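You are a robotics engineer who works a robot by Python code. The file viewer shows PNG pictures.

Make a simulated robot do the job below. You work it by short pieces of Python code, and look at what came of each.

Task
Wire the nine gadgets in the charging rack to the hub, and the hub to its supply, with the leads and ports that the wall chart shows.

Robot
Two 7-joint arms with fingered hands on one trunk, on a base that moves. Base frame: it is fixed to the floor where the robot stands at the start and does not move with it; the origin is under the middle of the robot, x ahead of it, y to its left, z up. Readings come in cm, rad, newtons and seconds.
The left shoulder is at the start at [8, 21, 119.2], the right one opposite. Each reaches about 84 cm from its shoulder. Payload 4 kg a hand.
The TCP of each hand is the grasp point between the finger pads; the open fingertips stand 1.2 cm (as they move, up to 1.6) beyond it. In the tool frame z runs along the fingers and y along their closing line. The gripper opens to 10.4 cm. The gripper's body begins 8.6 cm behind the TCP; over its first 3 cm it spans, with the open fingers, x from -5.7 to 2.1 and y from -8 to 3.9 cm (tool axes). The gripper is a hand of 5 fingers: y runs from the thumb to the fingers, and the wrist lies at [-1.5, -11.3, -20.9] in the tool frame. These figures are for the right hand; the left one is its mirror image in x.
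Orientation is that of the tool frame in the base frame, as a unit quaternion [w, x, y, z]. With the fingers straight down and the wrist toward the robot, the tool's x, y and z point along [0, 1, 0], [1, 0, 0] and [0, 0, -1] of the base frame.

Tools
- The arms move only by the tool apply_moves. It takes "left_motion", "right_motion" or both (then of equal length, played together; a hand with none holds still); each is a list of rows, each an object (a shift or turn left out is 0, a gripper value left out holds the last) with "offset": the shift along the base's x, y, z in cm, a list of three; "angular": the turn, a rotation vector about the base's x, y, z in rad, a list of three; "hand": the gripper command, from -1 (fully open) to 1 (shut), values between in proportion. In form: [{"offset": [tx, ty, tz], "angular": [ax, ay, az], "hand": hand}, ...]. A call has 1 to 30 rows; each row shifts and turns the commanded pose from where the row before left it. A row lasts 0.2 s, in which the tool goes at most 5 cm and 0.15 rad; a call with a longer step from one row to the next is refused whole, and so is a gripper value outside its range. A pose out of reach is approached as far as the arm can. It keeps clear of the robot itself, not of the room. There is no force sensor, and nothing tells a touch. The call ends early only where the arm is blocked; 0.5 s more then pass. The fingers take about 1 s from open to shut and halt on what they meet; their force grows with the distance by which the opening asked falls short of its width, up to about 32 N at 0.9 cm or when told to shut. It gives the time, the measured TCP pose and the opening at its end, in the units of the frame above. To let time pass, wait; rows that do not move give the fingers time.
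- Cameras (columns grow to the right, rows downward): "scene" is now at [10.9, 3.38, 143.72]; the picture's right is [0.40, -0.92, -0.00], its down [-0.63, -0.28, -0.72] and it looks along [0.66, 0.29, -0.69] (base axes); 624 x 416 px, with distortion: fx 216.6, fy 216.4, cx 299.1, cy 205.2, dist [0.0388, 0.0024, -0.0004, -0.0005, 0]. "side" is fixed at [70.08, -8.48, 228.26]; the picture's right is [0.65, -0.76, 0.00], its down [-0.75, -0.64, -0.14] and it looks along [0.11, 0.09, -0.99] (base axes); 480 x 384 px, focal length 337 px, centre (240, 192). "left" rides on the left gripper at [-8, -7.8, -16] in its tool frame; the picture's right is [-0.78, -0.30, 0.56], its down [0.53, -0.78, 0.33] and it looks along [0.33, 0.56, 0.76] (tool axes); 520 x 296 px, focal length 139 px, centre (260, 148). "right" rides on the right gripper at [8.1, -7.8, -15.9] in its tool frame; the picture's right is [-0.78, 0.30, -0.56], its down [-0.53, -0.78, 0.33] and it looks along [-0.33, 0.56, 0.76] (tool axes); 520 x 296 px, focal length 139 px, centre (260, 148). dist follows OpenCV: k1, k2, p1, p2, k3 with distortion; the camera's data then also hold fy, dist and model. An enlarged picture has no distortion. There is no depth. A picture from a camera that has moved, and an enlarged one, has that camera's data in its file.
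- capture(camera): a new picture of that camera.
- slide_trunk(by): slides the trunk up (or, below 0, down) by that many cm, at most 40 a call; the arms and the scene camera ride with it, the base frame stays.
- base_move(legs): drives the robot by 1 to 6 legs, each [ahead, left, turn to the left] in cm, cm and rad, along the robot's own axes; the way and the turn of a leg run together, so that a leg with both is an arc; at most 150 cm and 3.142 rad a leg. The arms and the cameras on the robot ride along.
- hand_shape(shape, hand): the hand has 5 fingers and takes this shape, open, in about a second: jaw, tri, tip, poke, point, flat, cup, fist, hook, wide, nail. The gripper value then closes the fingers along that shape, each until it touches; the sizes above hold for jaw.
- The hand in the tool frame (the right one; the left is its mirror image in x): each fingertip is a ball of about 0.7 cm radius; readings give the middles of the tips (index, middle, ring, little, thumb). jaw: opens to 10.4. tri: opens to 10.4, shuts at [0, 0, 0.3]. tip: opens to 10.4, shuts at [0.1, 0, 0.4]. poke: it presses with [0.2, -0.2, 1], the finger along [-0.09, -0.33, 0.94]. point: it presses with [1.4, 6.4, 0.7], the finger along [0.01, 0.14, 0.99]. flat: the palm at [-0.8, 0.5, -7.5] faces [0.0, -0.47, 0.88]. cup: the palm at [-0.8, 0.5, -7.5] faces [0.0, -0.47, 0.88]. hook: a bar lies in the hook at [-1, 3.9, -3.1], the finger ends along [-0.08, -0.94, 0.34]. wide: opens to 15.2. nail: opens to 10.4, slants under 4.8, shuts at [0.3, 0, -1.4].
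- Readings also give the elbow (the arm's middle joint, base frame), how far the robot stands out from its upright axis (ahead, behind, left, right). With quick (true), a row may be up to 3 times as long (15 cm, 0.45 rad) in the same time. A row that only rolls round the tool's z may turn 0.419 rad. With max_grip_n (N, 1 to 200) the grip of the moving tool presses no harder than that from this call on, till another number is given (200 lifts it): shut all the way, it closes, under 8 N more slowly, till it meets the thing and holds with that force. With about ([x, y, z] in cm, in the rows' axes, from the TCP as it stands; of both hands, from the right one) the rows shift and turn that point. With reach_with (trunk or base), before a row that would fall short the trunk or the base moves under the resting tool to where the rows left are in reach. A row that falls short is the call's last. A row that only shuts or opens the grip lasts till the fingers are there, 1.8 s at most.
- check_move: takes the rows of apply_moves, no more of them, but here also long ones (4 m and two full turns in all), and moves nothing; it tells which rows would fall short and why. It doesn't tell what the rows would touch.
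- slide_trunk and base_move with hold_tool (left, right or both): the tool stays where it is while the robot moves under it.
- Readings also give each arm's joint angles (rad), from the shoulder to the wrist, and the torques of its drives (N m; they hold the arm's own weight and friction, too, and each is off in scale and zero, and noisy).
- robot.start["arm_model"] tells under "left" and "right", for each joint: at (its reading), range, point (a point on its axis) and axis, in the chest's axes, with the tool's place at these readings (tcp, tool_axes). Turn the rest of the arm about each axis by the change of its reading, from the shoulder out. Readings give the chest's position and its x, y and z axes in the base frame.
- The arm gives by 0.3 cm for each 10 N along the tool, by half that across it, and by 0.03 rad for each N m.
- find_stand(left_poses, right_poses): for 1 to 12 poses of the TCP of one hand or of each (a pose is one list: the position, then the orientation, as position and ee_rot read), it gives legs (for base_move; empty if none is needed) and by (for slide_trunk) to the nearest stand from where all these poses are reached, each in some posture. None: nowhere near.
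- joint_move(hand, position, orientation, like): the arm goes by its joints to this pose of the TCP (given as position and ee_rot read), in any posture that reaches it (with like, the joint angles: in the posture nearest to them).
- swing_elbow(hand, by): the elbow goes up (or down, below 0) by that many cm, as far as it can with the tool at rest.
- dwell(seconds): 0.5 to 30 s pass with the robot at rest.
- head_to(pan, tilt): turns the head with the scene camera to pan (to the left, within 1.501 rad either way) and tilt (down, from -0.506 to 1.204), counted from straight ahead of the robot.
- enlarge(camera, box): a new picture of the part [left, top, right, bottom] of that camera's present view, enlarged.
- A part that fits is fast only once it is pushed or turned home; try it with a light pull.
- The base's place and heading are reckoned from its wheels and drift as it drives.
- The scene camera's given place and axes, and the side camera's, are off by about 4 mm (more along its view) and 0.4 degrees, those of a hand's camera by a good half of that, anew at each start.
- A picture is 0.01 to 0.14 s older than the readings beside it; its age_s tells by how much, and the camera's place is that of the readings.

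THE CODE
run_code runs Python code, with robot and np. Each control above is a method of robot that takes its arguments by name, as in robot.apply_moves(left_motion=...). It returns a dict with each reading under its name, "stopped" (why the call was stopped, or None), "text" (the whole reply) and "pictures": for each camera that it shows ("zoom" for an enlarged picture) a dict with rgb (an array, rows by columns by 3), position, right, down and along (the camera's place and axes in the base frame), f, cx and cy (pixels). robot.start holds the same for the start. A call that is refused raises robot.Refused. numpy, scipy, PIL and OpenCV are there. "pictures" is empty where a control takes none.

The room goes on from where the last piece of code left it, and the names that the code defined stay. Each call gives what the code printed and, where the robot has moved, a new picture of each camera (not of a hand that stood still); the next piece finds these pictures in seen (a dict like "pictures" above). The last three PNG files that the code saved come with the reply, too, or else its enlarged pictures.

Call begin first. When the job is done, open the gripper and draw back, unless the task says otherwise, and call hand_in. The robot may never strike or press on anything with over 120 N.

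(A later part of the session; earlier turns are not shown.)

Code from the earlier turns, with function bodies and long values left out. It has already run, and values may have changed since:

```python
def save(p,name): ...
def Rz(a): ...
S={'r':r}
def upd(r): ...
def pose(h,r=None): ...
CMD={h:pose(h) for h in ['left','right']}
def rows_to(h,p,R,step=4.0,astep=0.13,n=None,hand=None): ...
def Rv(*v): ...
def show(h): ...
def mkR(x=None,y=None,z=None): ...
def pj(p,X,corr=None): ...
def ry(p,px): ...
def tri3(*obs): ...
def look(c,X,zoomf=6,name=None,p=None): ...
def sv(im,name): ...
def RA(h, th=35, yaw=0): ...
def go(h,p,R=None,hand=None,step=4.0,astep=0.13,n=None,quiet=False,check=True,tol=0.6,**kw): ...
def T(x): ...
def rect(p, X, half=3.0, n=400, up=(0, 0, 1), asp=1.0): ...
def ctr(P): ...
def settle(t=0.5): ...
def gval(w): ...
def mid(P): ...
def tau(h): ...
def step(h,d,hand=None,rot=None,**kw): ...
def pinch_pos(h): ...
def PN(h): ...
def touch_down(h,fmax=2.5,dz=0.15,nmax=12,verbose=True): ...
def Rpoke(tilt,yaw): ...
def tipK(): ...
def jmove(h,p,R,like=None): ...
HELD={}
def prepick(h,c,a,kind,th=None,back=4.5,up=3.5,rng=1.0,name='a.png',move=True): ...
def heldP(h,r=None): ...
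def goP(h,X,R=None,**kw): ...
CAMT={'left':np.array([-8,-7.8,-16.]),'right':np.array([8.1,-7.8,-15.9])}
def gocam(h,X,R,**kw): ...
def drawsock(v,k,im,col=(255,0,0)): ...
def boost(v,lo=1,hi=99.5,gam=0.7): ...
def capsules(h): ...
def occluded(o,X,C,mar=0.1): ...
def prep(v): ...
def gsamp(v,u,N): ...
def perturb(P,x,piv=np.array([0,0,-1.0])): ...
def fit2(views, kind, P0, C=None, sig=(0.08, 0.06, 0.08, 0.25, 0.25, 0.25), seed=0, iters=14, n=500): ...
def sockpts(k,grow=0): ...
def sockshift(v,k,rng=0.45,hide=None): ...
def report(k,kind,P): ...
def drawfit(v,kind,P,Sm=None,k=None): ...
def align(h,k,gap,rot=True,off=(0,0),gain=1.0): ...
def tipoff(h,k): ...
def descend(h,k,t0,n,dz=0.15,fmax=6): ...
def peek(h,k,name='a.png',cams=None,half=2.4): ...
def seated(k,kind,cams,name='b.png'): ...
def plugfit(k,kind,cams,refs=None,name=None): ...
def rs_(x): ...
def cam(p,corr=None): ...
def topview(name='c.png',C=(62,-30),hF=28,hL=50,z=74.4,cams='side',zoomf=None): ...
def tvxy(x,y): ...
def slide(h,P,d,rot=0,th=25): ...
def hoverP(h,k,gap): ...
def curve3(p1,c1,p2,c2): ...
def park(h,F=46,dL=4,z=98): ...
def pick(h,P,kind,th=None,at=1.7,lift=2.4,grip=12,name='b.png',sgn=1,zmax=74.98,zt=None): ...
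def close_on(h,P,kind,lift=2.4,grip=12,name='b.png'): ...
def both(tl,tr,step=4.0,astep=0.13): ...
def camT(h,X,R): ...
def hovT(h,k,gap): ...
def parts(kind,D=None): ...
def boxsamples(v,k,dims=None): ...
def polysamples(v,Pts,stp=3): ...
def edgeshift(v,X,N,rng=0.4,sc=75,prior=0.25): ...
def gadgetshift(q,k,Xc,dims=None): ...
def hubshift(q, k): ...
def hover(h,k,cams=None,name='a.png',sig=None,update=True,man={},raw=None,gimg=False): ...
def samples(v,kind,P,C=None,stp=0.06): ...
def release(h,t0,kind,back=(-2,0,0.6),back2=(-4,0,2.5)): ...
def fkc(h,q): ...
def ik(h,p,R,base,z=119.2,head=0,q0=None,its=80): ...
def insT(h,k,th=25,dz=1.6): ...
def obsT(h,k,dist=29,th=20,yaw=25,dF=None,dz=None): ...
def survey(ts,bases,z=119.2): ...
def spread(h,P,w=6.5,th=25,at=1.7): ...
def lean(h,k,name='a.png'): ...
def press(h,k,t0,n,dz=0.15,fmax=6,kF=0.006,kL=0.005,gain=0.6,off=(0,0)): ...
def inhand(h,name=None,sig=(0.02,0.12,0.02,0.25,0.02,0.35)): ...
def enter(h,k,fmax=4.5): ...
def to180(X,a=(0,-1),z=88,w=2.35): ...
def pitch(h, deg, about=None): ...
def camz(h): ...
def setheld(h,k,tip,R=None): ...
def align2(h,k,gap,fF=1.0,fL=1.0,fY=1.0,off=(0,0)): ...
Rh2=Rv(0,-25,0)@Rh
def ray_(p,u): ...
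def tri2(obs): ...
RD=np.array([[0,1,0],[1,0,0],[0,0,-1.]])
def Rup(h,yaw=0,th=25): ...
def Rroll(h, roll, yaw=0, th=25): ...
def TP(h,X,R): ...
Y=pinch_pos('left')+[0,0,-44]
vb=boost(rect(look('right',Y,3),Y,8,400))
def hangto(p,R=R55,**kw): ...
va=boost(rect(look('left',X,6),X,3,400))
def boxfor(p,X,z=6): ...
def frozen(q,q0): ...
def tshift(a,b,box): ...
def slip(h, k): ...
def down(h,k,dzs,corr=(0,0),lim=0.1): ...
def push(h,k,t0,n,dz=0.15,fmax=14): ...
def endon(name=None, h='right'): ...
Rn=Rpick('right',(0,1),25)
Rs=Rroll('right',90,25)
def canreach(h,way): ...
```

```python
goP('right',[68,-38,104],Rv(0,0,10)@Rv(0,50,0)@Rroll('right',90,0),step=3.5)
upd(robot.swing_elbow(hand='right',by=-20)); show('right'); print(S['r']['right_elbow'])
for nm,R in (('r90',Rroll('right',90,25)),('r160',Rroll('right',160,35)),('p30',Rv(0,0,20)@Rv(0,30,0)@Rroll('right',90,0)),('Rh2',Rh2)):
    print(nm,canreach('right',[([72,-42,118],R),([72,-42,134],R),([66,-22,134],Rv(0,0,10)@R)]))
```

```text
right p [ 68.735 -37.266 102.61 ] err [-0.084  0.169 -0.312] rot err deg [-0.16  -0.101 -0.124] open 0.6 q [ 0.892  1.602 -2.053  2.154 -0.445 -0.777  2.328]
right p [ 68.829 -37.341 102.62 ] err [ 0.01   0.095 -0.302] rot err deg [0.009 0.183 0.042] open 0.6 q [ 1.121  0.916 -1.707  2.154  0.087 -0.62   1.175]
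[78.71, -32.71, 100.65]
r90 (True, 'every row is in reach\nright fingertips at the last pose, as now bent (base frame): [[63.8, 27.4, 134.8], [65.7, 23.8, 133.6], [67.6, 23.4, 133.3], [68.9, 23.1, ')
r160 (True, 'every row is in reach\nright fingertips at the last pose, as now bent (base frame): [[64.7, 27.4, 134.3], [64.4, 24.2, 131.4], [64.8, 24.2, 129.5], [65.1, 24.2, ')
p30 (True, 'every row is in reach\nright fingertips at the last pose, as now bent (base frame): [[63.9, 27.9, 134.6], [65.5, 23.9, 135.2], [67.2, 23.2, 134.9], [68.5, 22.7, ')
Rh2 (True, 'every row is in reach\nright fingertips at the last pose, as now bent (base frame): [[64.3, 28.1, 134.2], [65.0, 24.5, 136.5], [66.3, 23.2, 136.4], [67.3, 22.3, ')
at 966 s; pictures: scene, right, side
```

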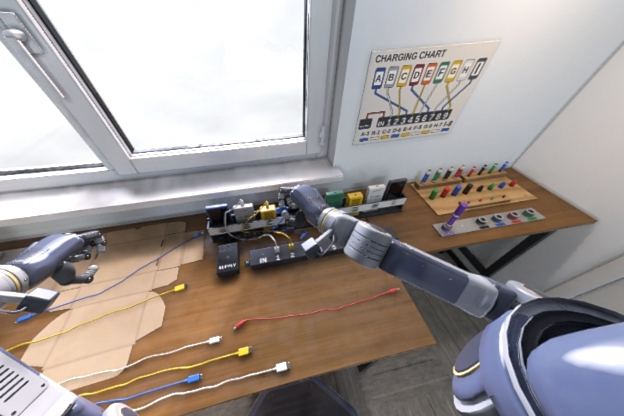

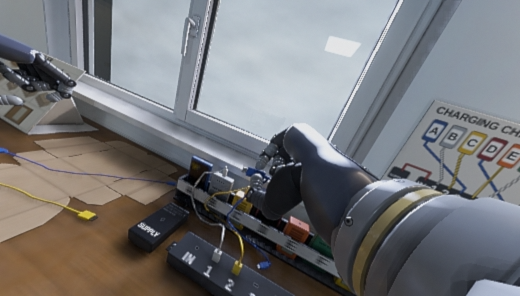

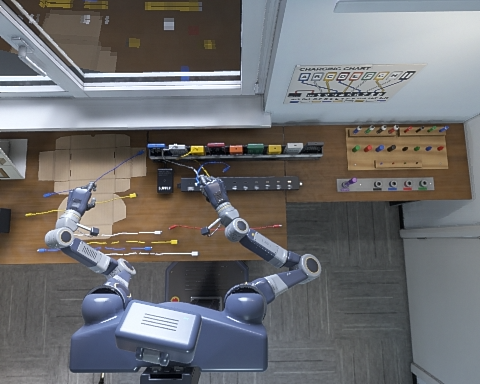

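```python
Ru=Rroll('right',160,35)
goP('right',[74,-43,118],Ru,step=3.5)
goP('right',[74,-43,135],Ru,step=3)
goP('right',[66,-23,136],Rroll('right',160,45),step=2); settle(); upd(robot.dwell(seconds=0.5))
print(S['r']['right_opening'])
Y=pinch_pos('right')+[0,-1,-46]
va=boost(rect(look('scene',Y,5),Y,8,400)); vb=boost(rect(look('left',Y,3),Y,8,400)); sv(np.hstack([va['rgb'],vb['rgb']]),'a.png')
```

```text
right p [ 74.945 -41.927 118.48 ] err [-0.126  0.151  0.092] rot err deg [-0.233  0.095 -0.191] open 0.6 q [-0.806  0.22   0.637  1.876  0.335  0.082  1.025]
right p [ 74.933 -41.998 135.23 ] err [-0.138  0.079 -0.158] rot err deg [-0.322  0.268 -0.154] open 0.6 q [-0.766  0.778  0.628  2.002  0.094 -0.522  0.97 ]
right p [ 66.644 -21.816 136.41 ] err [-0.251  0.089  0.022] rot err deg [-0.045  0.203 -0.179] open 0.6 q [-1.491  0.963  0.819  1.894 -0.485 -0.276  1.091]
0.6
at 978 s; pictures: scene, right, side, a.png
```

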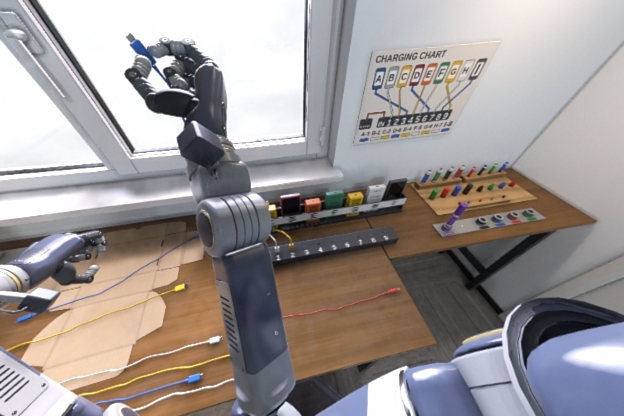

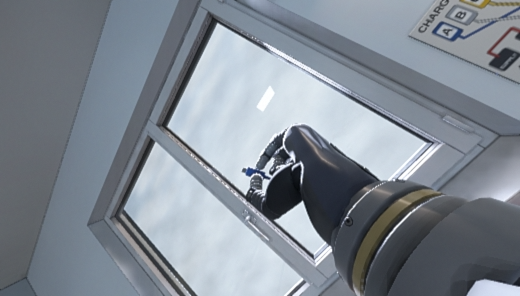

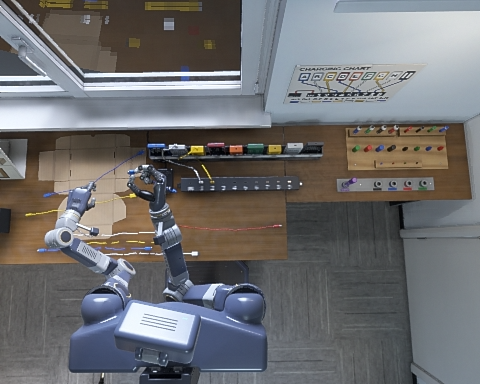

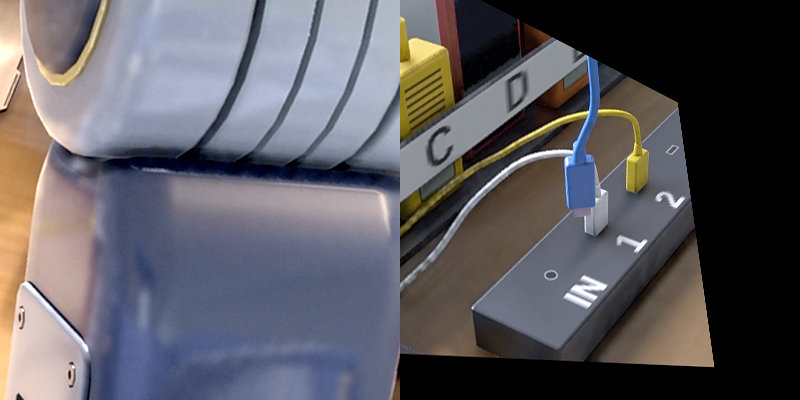

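```python
def fithang(views,X0,kind,h=None,yaws=(-60,-30,0,30,60,90),sig=(0.15,0.15,0.25,0.4,0.6,0.4)):
    out=[]
    for y in yaws:
        Pi=(np.array(X0,float),Rz(np.radians(y))@RD)
        P,q,Sm=fit2(views,kind,Pi,None if h is None else capsules(h),sig=sig,n=300,iters=10)
        sc=0;nn=0
        for v,(X,N,W,_) in zip(views,Sm):
            if len(X): g=gsamp(prep(v),pj(v,P[0]+X@P[1].T),N); sc+=(np.sqrt(np.minimum(g,12)+0.3)*W).sum(); nn+=W.sum()
        out.append((sc/nn,P,q,Sm)); w=P[1][:,0]*np.sign(P[1][1,0])
        print(f'  start {y}: score {sc/nn:.3f} at {P[0].round(2)} yaw {np.degrees(np.arctan2(-w[0],w[1])):.1f} axis {P[1][:,2].round(2)} {q}')
    return max(out,key=lambda o:o[0])
o,d=ry(vb,(180,208)); X0=o+d*np.linalg.norm(Y-o); print(X0,o)
v=boost(rect(look('left',X0+[0,0,1.2],6),X0+[0,0,1.2],2.8,420))
sc,P,q,Sm=fithang([v],X0,'c',yaws=(-75,-45,-15),sig=(0.1,0.1,0.25,0.4,1.0,0.4)); sv(drawfit(v,'c',P,Sm[0]),'a.png'); print(T(S['r']['right_elbow']))
```

```text
[ 66.289 -23.134  89.62 ] [ 51.786  -1.085 110.469]
  start -75: score 3.158 at [ 66.33 -22.29  88.61] yaw -55.6 axis [ 0.05 -0.09 -1.  ] [(143, 0.99)]
  start -45: score 2.038 at [ 66.51 -23.19  89.31] yaw -30.2 axis [ 0.09 -0.05 -0.99] [(144, 0.59)]
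  start -15: score 2.153 at [ 66.37 -23.05  89.43] yaw -12.2 axis [ 0.08 -0.07 -0.99] [(141, 0.65)]
[ 27.999 -29.209 100.76 ]
at 980 s; pictures: a.png
```

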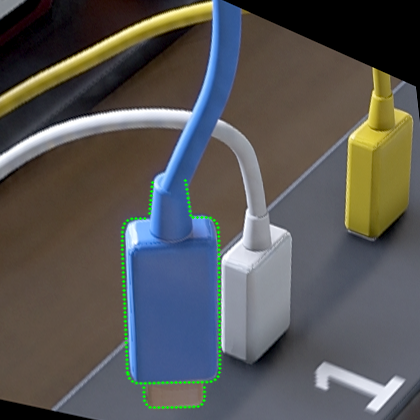

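```python
def yawof(P):
    w=P[1][:,0]*np.sign(P[1][1,0]); return np.degrees(np.arctan2(-w[0],w[1]))
def airpose(h,P,back=0,at=1.75,deep=0.0,th=25,yaw=None):
    y=yawof(P) if yaw is None else yaw; R=RA(h,th,y); n=np.array([np.cos(np.radians(y)),np.sin(np.radians(y)),0])
    c=P[0]-P[1][:,2]*at+n*(deep-back); return c-R@(PN(h)+[0,-0.12,0]),R
Pd=P; v_old=v
go('left',[64,-8,96],RA('left',30,-35),hand=gval(2.6))
go('left',*airpose('left',Pd,back=4)); settle()
v=boost(rect(look('left',ctr(Pd),6),ctr(Pd),2.8,420))
P,q,Sm=fit2([v_old,v],'c',Pd,capsules('left'),sig=(0.1,0.1,0.25,0.5,0.6,0.5)); print(P[0],yawof(P),P[1][:,2],q)
sv(np.hstack([drawfit(w,'c',P,s_) for w,s_ in zip([v_old,v],Sm)]),'a.png'); print(S['r']['right_opening'])
```

```text
left p [64.149 -7.794 96.02 ] err [0.149 0.206 0.02 ] rot err deg [ 0.73  -0.284  0.092] open 2.62 q [ 1.014  0.482 -0.431  1.649  1.525 -1.983 -2.419]
left p [ 64.963 -19.878  89.8  ] err [ 0.288  0.186 -0.139] rot err deg [ 0.372 -0.21  -0.233] open 2.62 q [ 0.901  0.487 -0.777  1.438  1.6   -1.82  -2.735]
[ 66.52  -22.098  88.185] -54.81323451165001 [-0.022 -0.083 -0.996] [(0, 0), (120, 0.77)]
0.6
at 987 s; pictures: scene, left, side, a.png
```

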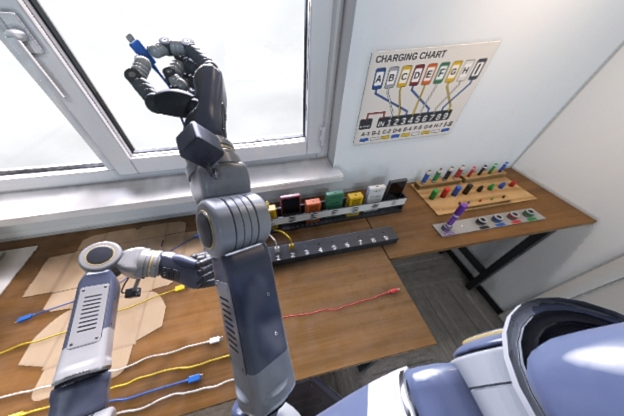

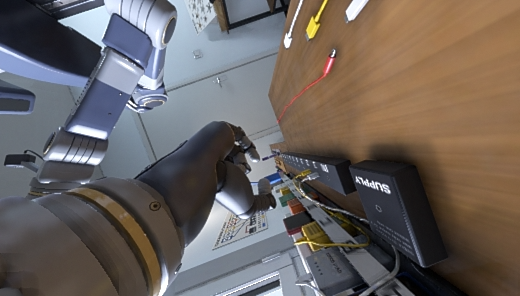

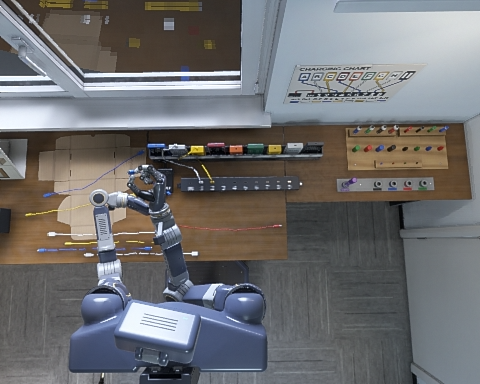

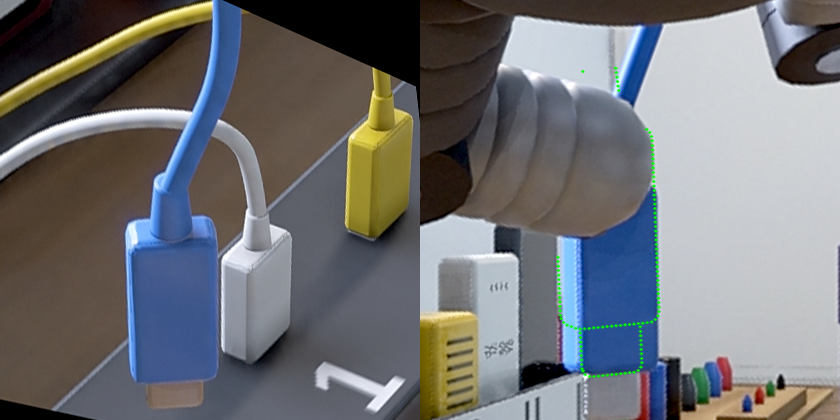

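```python
_samples0=samples
def samples(v,kind,P,C=None,stp=0.06):
    return _samples0(v,kind,P,v['C'] if 'C' in v else C,stp)
v_old['C']=None
def rayback(h,P,dist,**kw):
    p,R=airpose(h,P,**kw); r=R@(PN(h)-CAMT[h]); r/=np.linalg.norm(r); return p-r*dist,R
def hview(h,P,half=2.8):
    v=boost(rect(look(h,ctr(P),6),ctr(P),half,int(half*150))); v['C']=capsules(h); return v
Pd=(P[0]+[0,0,-0.65],Rz(np.radians(-55))@RD)
go('left',*rayback('left',Pd,3.2),hand=gval(3.2),quiet=True); settle()
v=hview('left',Pd)
sc,P,q,Sm=fithang([v],Pd[0],'c',yaws=(-65,-55,-45),sig=(0.08,0.08,0.15,0.5,0.8,0.5))
sv(np.hstack([drawfit(w,'c',P,samples(w,'c',P)) for w in [v_old,v]]),'a.png')
```

```text
start -65: score 3.354 at [ 66.76 -22.77  87.36] yaw -58.1 axis [-0.   -0.01 -1.  ] [(171, 1.0)]
  start -55: score 3.350 at [ 66.75 -22.7   87.36] yaw -56.4 axis [ 0.01 -0.   -1.  ] [(172, 1.0)]
  start -45: score 3.329 at [ 66.73 -22.57  87.35] yaw -51.1 axis [ 0.   -0.01 -1.  ] [(170, 0.99)]
at 991 s; pictures: scene, left, side, a.png
```

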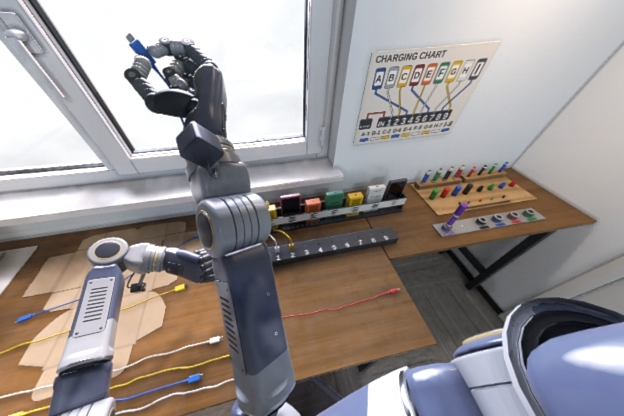

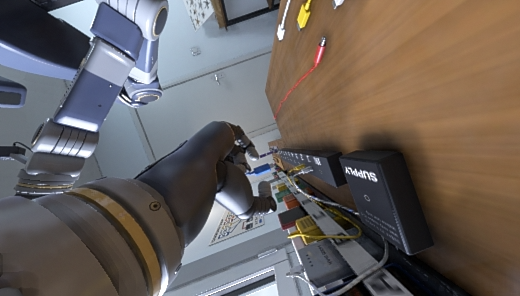

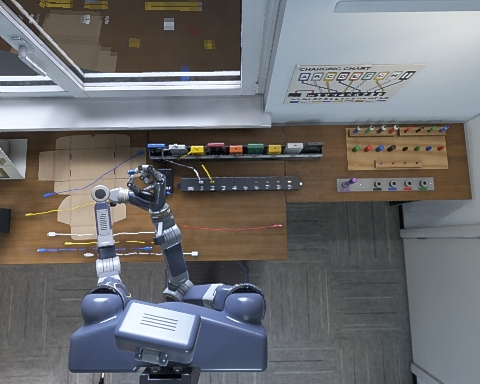

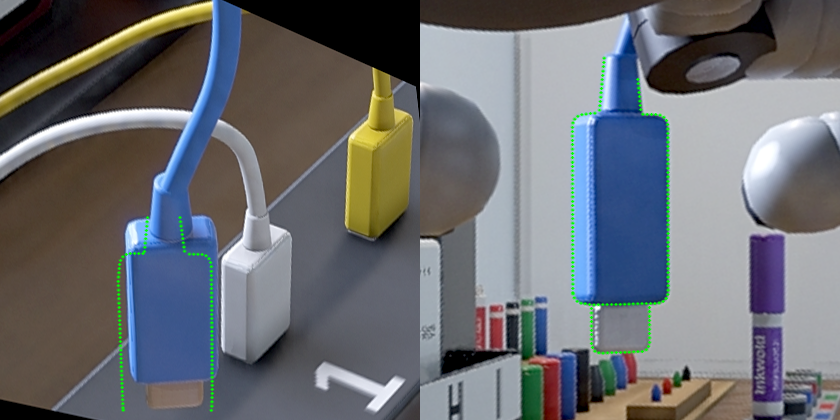

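```python
Pd=(P[0],Rz(np.radians(-57))@RD)
go('left',*airpose('left',Pd,back=2.2),hand=gval(2.6),quiet=True,step=1.2)
go('left',*airpose('left',Pd,back=0),quiet=True,step=1.0); settle()
def relpos(h,P,at=1.75):
    # plug's grip point relative to the middle of the pinch: (along plug toward tip, toward fingers, outward)
    p,R=pose(h); c=P[0]-P[1][:,2]*at; d=c-pinch_pos(h); a=P[1][:,2]; y=R[:,1]; n=np.cross(a,y); n*=np.sign(n@R[:,2])
    return np.array([d@a,d@y,d@n])
v=hview('left',Pd)
P,q,Sm=fit2([v],'c',Pd,None,sig=(0.04,0.04,0.08,0.4,0.5,0.4)); print(P[0],yawof(P),P[1][:,2],q,'rel',relpos('left',P))
sv(drawfit(v,'c',P,Sm[0]),'a.png')
```

```text
[ 66.898 -23.123  87.291] -56.48905114464831 [ 0.005 -0.001 -1.   ] [(161, 1.0)] rel [-0.045  0.243  0.486]
at 994 s; pictures: scene, left, side, a.png
```

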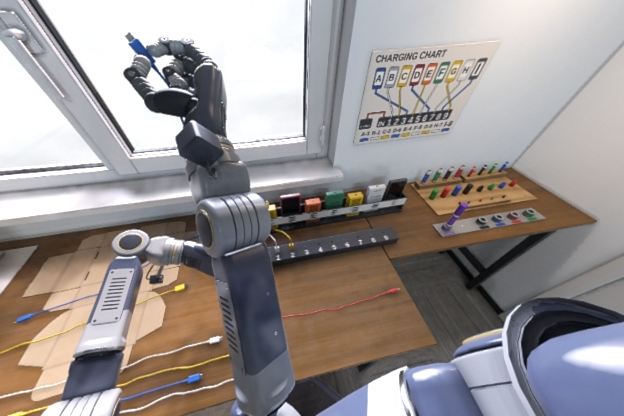

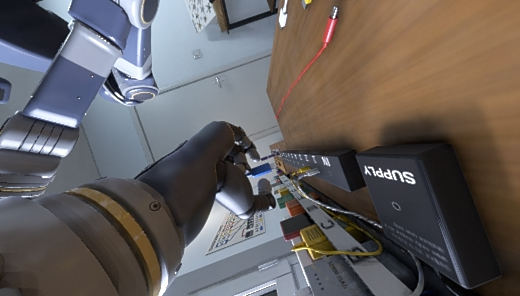

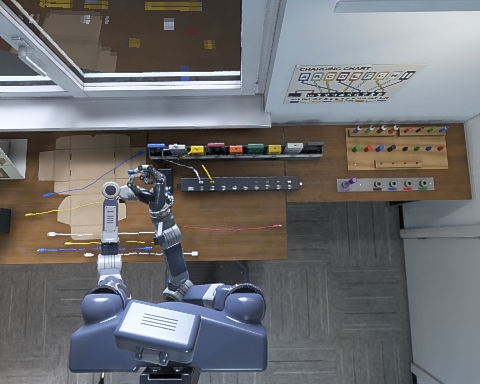

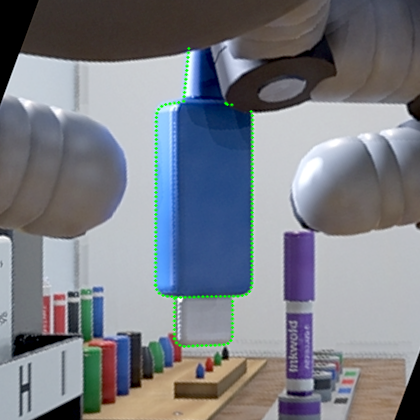

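```python
go('left',*airpose('left',Pd,back=1.5,th=14),quiet=True,step=1.0,astep=0.06)
go('left',*airpose('left',Pd,back=0,th=14,deep=0.05),quiet=True,step=0.8); settle()
v=hview('left',Pd)
P,q,Sm=fit2([v],'c',Pd,None,sig=(0.04,0.04,0.08,0.4,0.5,0.4)); print(P[0],yawof(P),P[1][:,2],q,'rel',relpos('left',P))
sv(drawfit(v,'c',P,Sm[0]),'a.png'); print(S['r']['left_fingertips'],S['r']['right_opening'])
```

```text
[ 66.848 -22.999  87.53 ] -52.382911360426455 [-0.016 -0.01  -1.   ] [(135, 1.0)] rel [-0.271  0.184  0.285]
[[-0.22, 1.92, -1.26], [0.89, -0.38, -4.69], [2.51, -0.71, -5.52], [3.56, -0.84, -6.11], [-0.24, -2.12, -1.45]] 0.6
at 996 s; pictures: scene, left, side, a.png
```

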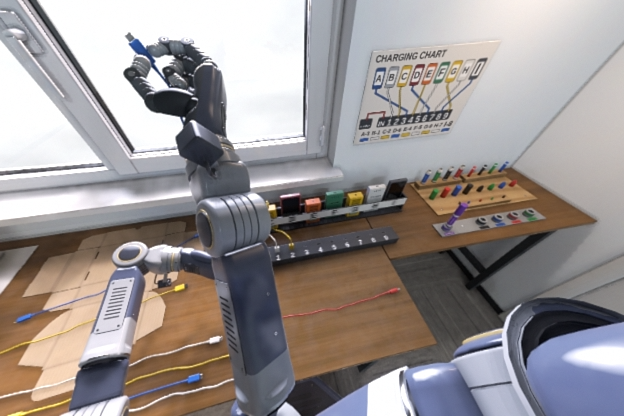

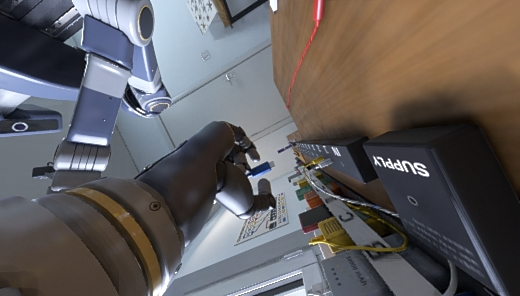

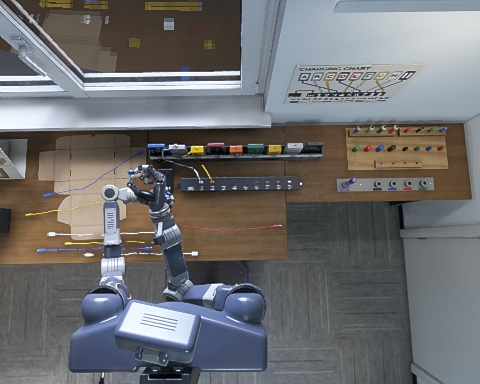

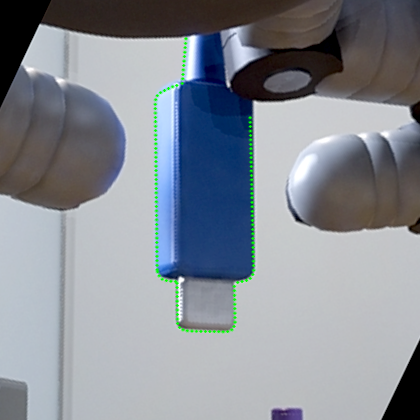

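```python
def nudge(h,P,rel,want=(0,0,0)):
    p,R=pose(h); a=P[1][:,2]; y=R[:,1]; n=np.cross(a,y); n*=np.sign(n@R[:,2]); e=np.array(rel)-want
    step(h,a*e[0]+y*e[1]+n*e[2],n=2); settle()
nudge('left',P,relpos('left',P))
v=hview('left',P)
P,q,Sm=fit2([v],'c',P,None,sig=(0.04,0.04,0.08,0.4,0.5,0.4)); print(P[0],yawof(P),P[1][:,2],q,'rel',relpos('left',P))
sv(drawfit(v,'c',P,Sm[0]),'a.png')
X=pinch_pos('left'); vs_=boost(rect(look('side',X,6),X,5,420)); save(vs_,'b.png')
```

```text
[ 66.696 -22.853  87.555] -49.29251457894516 [-0.01  -0.018 -1.   ] [(137, 1.0)] rel [ 0.029  0.051 -0.221]
at 997 s; pictures: scene, side, a.png, b.png
```

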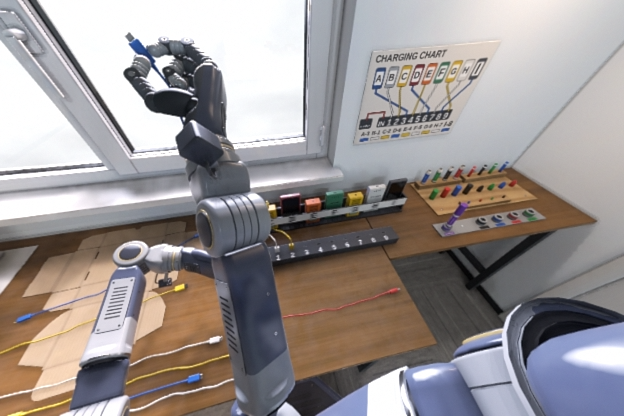

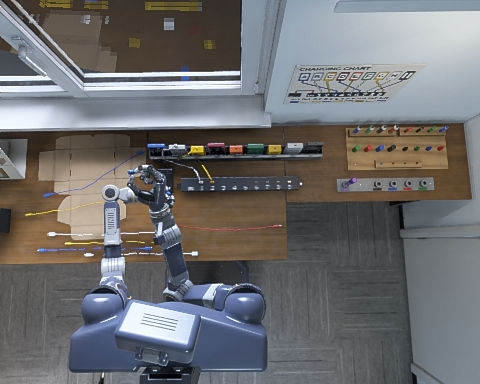

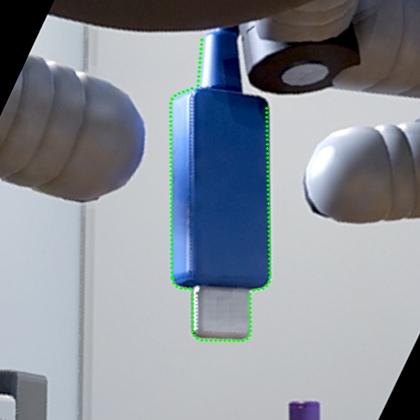

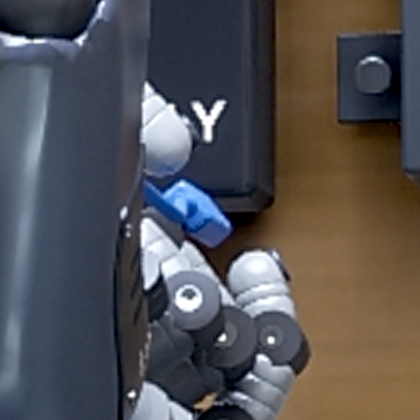

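```python
nudge('left',P,[0,0,-0.13])
step('left',[0,0,0],hand=1.0,max_grip_n=3); print(S['r']['left_opening'],S['r']['left_fingertips'][0],S['r']['left_fingertips'][4])
p,R_=pose('left'); HELD['left']=dict(kind='c',P=(R_.T@(P[0]-p),R_.T@P[1]))
ims=[];ims2=[]
for g in (3,10,18):
    step('left',[0,0,0],hand=1.0,max_grip_n=g); upd(robot.dwell(seconds=1.0))
    inhand('left',sig=(0.05,0.1,0.1,0.25,0.2,0.25)); Pw=heldP('left')
    print(g,S['r']['left_opening'],S['r']['left_fingertips'][0],S['r']['left_fingertips'][4],'axis',Pw[1][:,2].round(2),round(yawof(Pw)),relpos('left',Pw).round(2))
    ims.append(hview('left',Pw)['rgb']); X=pinch_pos('left'); ims2.append(boost(rect(look('side',X,6),X,4,420))['rgb'])
step('left',[0,0,0],hand=1.0,max_grip_n=9)
sv(np.vstack([np.hstack(ims),np.hstack(ims2)]),'a.png')
```

```text
0.89 [-0.37, 0.88, -1.35] [-0.35, -1.5, -1.51]
inhand [(99, 1.0)] [0.362 0.053 0.027]
3 0.66 [-0.33, 1.01, -1.27] [-0.28, -1.35, -1.51] axis [ 0.13  0.07 -0.99] -49 [-0.2  -0.   -0.14]
inhand [(103, 0.99)] [ 0.032 -0.063  0.014]
10 0.54 [-0.36, 0.95, -1.3] [-0.3, -1.36, -1.52] axis [ 0.14  0.1  -0.98] -50 [-0.21  0.06 -0.16]
inhand [(102, 0.98)] [ 0.02  -0.078  0.013]
18 0.51 [-0.41, 0.75, -1.26] [-0.31, -1.22, -1.52] axis [ 0.13  0.09 -0.99] -49 [-0.23  0.05 -0.25]
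at 1006 s; pictures: scene, left, side, a.png
```

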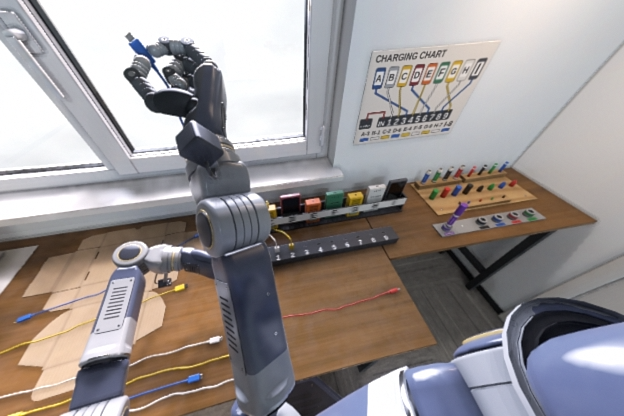

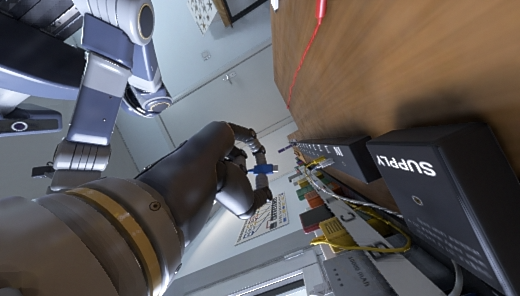

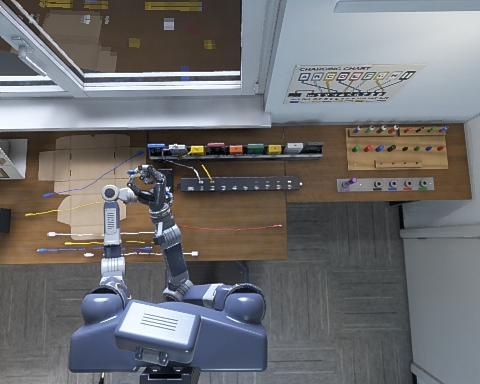

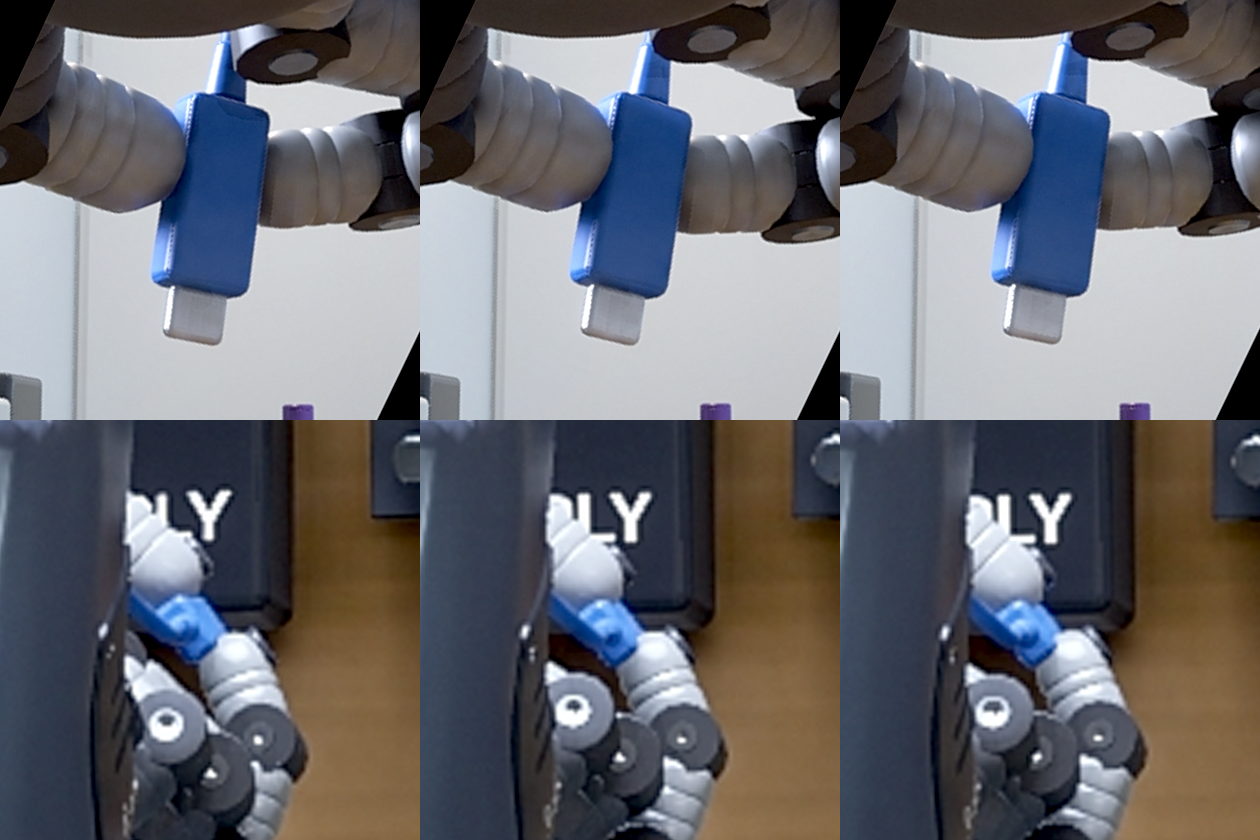

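```python
def Rp_(h,pitch,yaw): return Rv(0,0,yaw)@Rv(0,pitch,0)@Rroll(h,90,0)
both(TP('left',[65,-14,97],Rroll('left',15,-35,20)),TP('right',[65,-36,126],Rroll('right',140,35)),step=3)
both(TP('left',[66,-12,110],Rroll('left',80,-30,20)),TP('right',[65,-42,113],Rroll('right',105,25)),step=3)
print(S['r']['left_opening'],S['r']['right_opening'])
both(TP('left',[66,-16,124],Rroll('left',135,-35,20)),TP('right',[64,-42,102],Rp_('right',30,20)),step=3)
settle(); inhand('left','a.png',sig=(0.05,0.1,0.1,0.25,0.2,0.25)); print(relpos('left',heldP('left')),S['r']['left_opening'],S['r']['right_opening'])
```

```text
left p [ 66.145 -14.772  96.51 ] err [ 0.01   0.114 -0.211] rot err deg [ 0.416 -0.298 -0.144] open 0.49 q [ 1.049  0.374 -0.627  1.599  1.73  -1.724 -2.416]
right p [ 65.931 -34.965 126.23 ] err [-0.069  0.01  -0.087] rot err deg [-0.311  0.048  0.069] open 0.57 q [-0.859  0.206  0.482  2.138 -0.028 -0.045  1.038]
left p [ 67.196 -12.825 109.98 ] err [0.093 0.141 0.03 ] rot err deg [ 0.289 -0.339 -0.109] open 0.48 q [ 1.     0.251 -0.52   1.655  2.231 -1.3   -1.593]
right p [ 66.077 -41.023 113.   ] err [-0.03   0.02  -0.107] rot err deg [-0.114  0.064  0.018] open 0.57 q [ 0.283 -0.049 -0.218  1.899 -0.813  0.784  1.506]
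0.48 0.57
left p [ 67.303 -16.932 124.06 ] err [ 0.242  0.06  -0.144] rot err deg [ 0.188 -0.582  0.288] open 0.48 q [ 0.916  0.147 -0.785  2.169  1.738 -0.269 -0.382]
right p [ 64.863 -41.108 101.15 ] err [-0.141  0.087 -0.146] rot err deg [0.029 0.104 0.202] open 0.56 q [ 0.278 -0.161 -0.056  2.033 -1.609  0.923  2.049]
inhand [(103, 1.0)] [-0.259  0.028  0.178]
[-0.008  0.183 -0.158] 0.48 0.56
at 1014 s; pictures: scene, right, left, side, a.png
```

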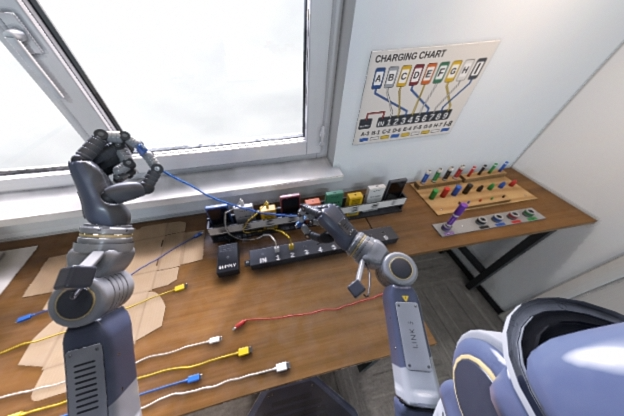

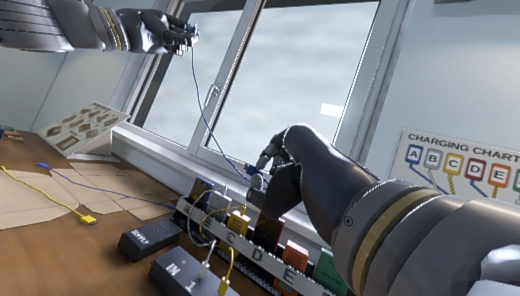

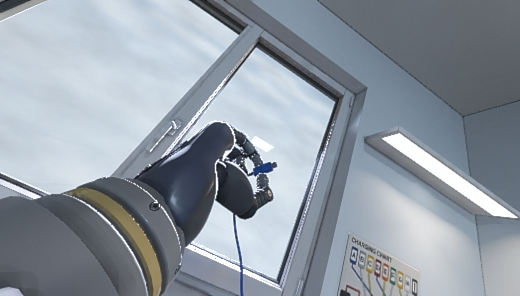

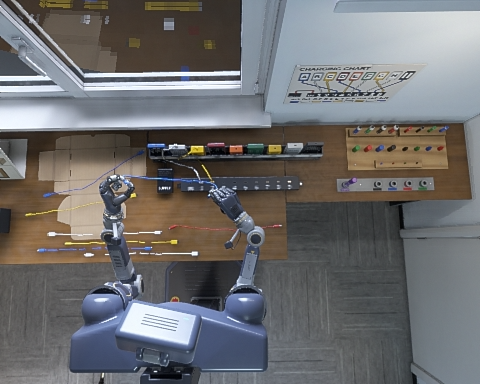

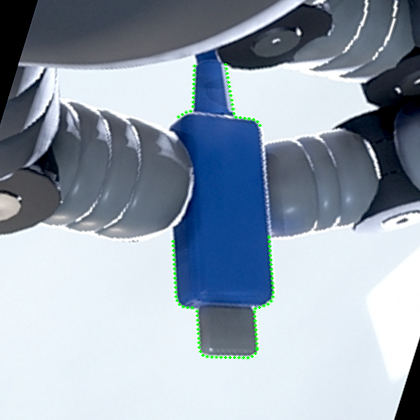

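```python
both(TP('left',[65,-34,135],Rroll('left',145,-45,20)),TP('right',[64.5,-38,93],Rp_('right',55,20)),step=3)
print(S['r']['left_opening'],S['r']['right_opening'])
step('right',[0,0,0],hand=gval(3.2)); HELD.pop('right',None)
step('right',[-2,-5,4],n=3)
goP('right',[60,-48,92],RA('right',20,20)); settle(); upd(robot.dwell(seconds=1.0))
Y=pinch_pos('left')+[0,-1,-46]
va=boost(rect(look('side',Y,6),Y,8,400)); vb=boost(rect(look('right',Y,3),Y,8,400)); vc=boost(rect(look('scene',Y,5),Y,8,400)); sv(np.hstack([va['rgb'],vb['rgb'],vc['rgb']]),'a.png')
```

```text
left p [ 66.271 -34.762 135.31 ] err [0.371 0.372 0.073] rot err deg [ 0.123 -0.726  0.037] open 0.47 q [-0.515  0.595 -0.019  2.143 -0.283 -0.565  1.349]
right p [ 65.119 -37.271  91.68 ] err [ 0.002  0.064 -0.167] rot err deg [-0.111  0.208 -0.197] open 0.01 q [ 0.171 -0.127 -0.162  1.99  -2.197  0.904  2.557]
0.47 0.01
right p [ 61.428 -47.354  91.28 ] err [ 0.077  0.154 -0.431] rot err deg [0.148 0.108 0.062] open 3.25 q [ 0.307 -0.117  0.18   1.974 -1.827  1.6    0.508]
at 1025 s; pictures: scene, right, left, side, a.png
```

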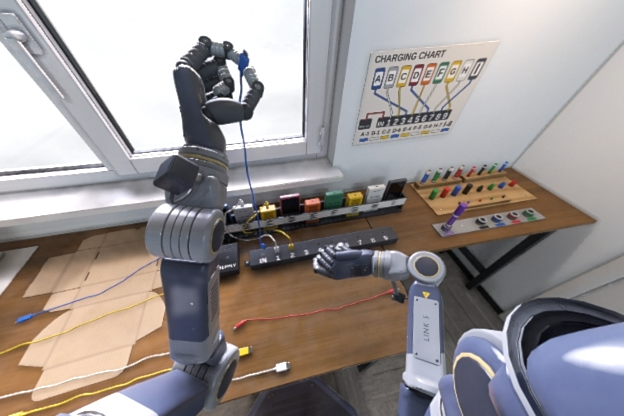

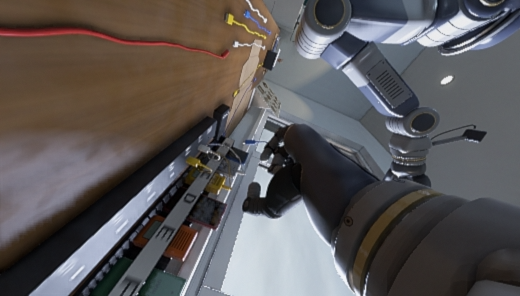

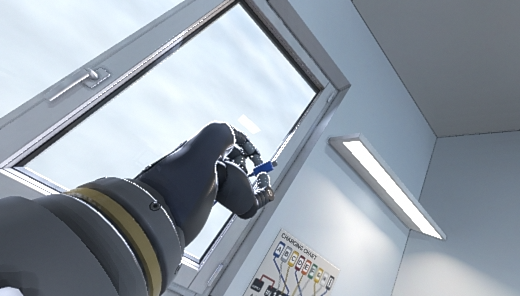

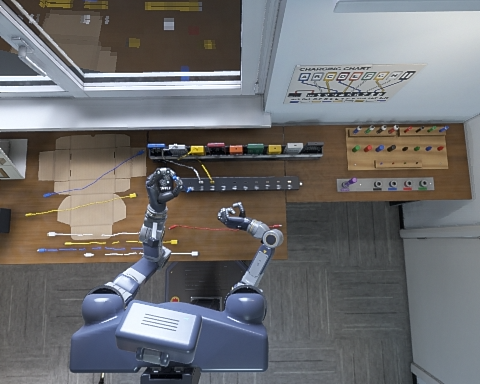

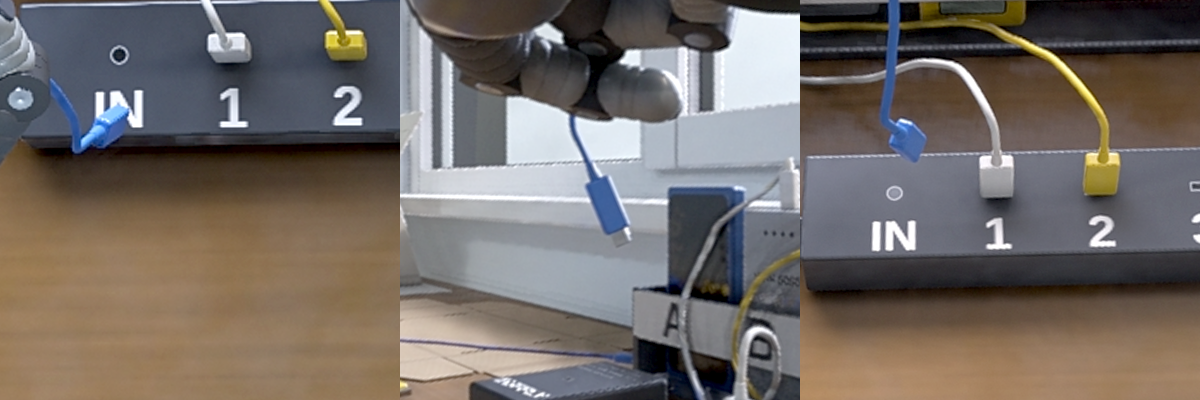

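```python
upd(robot.dwell(seconds=1.5))
X0,res=tri3((va,(110,127)),(vb,(208,205)),(vc,(107,140))); print(X0,res)
def views3(h,X,half=2.8,cams=('side','scene')):
    out=[]
    for c in (h,)+tuple(cams):
        v=boost(rect(look(c,X,6),X,half,int(half*150))); v['C']=capsules(h); out.append(v)
    return out
vs=views3('right',X0,3.5); sv(np.hstack([v['rgb'] for v in vs]),'a.png')
```

```text
[ 68.153 -31.231  88.676] [0.058, 0.045, 0.084]
at 1026 s; pictures: scene, side, a.png
```

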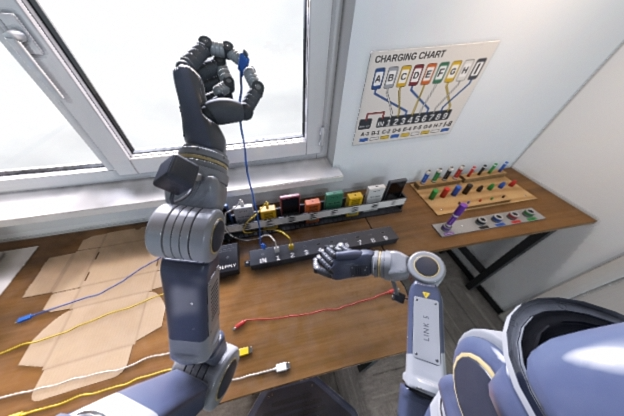

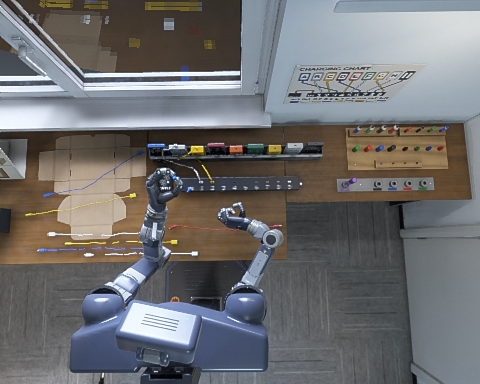

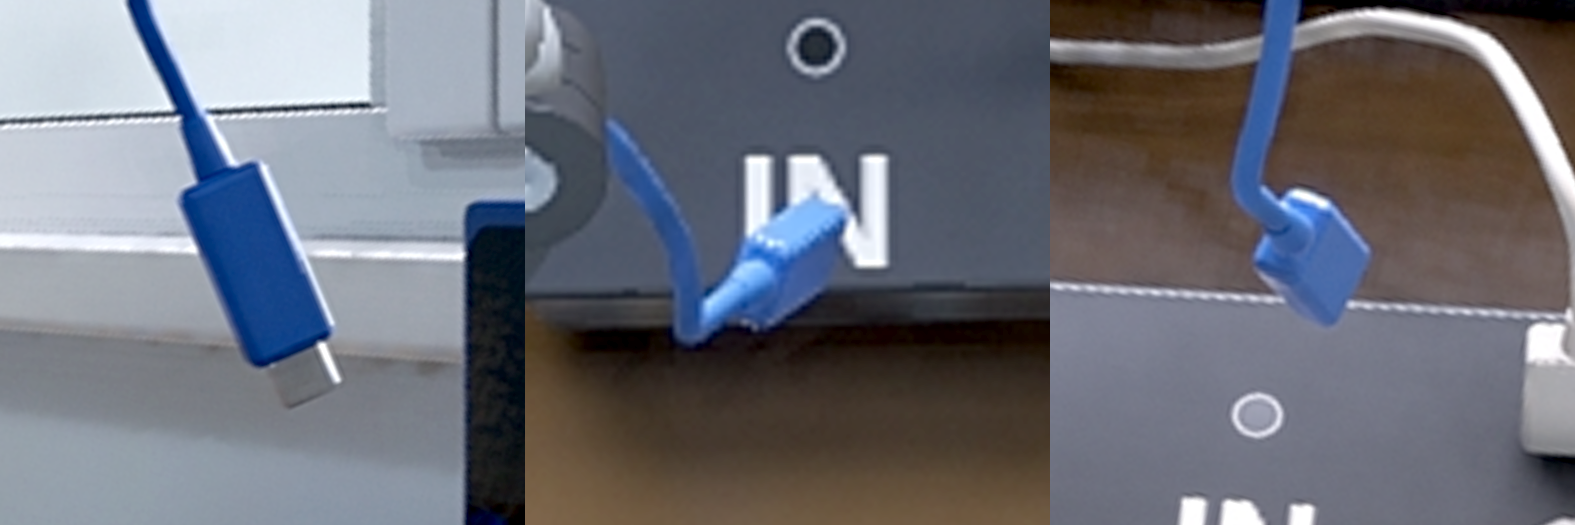

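```python
def Pinit(X,axis,yaw):
    a=np.array(axis,float); a/=np.linalg.norm(a); w=Rz(np.radians(yaw))@[0,1,0]; w=w-a*(w@a); w/=np.linalg.norm(w)
    return (np.array(X,float),np.stack([w,np.cross(a,w),a],1))
def airpose(h,P,back=0,at=1.75,deep=0.0,th=20,fwd=None):
    a=P[1][:,2]; n=P[1][:,1].copy(); f=(CMD[h][1][:,2] if fwd is None else np.array(fwd,float)); n*=np.sign(n@f); t=np.radians(th)
    R=mkR(x=(np.cos(t)*a-np.sin(t)*n)*(1 if h=='right' else -1),z=np.cos(t)*n+np.sin(t)*a)
    c=P[0]-a*at+n*(deep-back); return c-R@(PN(h)+[0,-0.12,0.05]),R
def multifit(vs,kind,P0,sig=(0.12,0.12,0.2,0.3,0.3,0.3),slide=0.5):
    # let the far cameras slide a little, as their calibration is poorer
    P=P0
    for it in range(2):
        ws=[vs[0]]
        P1,q,Sm=fit2(vs,kind,P,None,sig=sig)
        P=P1
    print('at',P[0].round(2),'axis',P[1][:,2].round(2),'yaw',round(yawof(P),1),q); return P,Sm
ax=np.array([0.41*0.77,-0.41*0.64,-0.91]); Pi=Pinit(X0+ax*1.3,ax,50)
for v in vs[1:]: v['C']=None
P,Sm=multifit(vs,'c',Pi); sv(np.hstack([drawfit(v,'c',P,s_) for v,s_ in zip(vs,Sm)]),'b.png')
Pd=P
go('right',*airpose('right',Pd,back=7,th=21)); 
go('right',*rayback('right',Pd,3.0,th=21)); settle()
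vs=views3('right',ctr(Pd),cams=('side',)); vs[1]['C']=None
P,Sm=multifit(vs,'c',Pd,sig=(0.05,0.05,0.1,0.3,0.3,0.3)); sv(np.hstack([drawfit(v,'c',P,s_) for v,s_ in zip(vs,Sm)]),'a.png'); print(S['r']['left_opening'])
```

```text
at [ 68.56 -31.44  87.47] axis [ 0.34 -0.2  -0.92] yaw 66.7 [(175, 0.99), (90, 0.99), (93, 0.83)]
right p [ 65.665 -36.276  88.66 ] err [ 0.027 -0.071 -0.355] rot err deg [ 0.294 -0.166 -0.213] open 3.25 q [ 0.106  0.368 -0.07   1.538 -2.047  1.878  0.093]
right p [ 68.429 -32.728  88.6  ] err [-0.199  0.095 -0.396] rot err deg [ 0.237  0.077 -0.22 ] open 3.25 q [ 0.035  0.457 -0.105  1.421 -2.051  1.777  0.122]
at [ 68.5  -31.81  87.46] axis [ 0.35 -0.21 -0.91] yaw 69.2 [(146, 1.0), (99, 0.99)]
0.42
at 1031 s; pictures: scene, right, side, b.png, a.png
```

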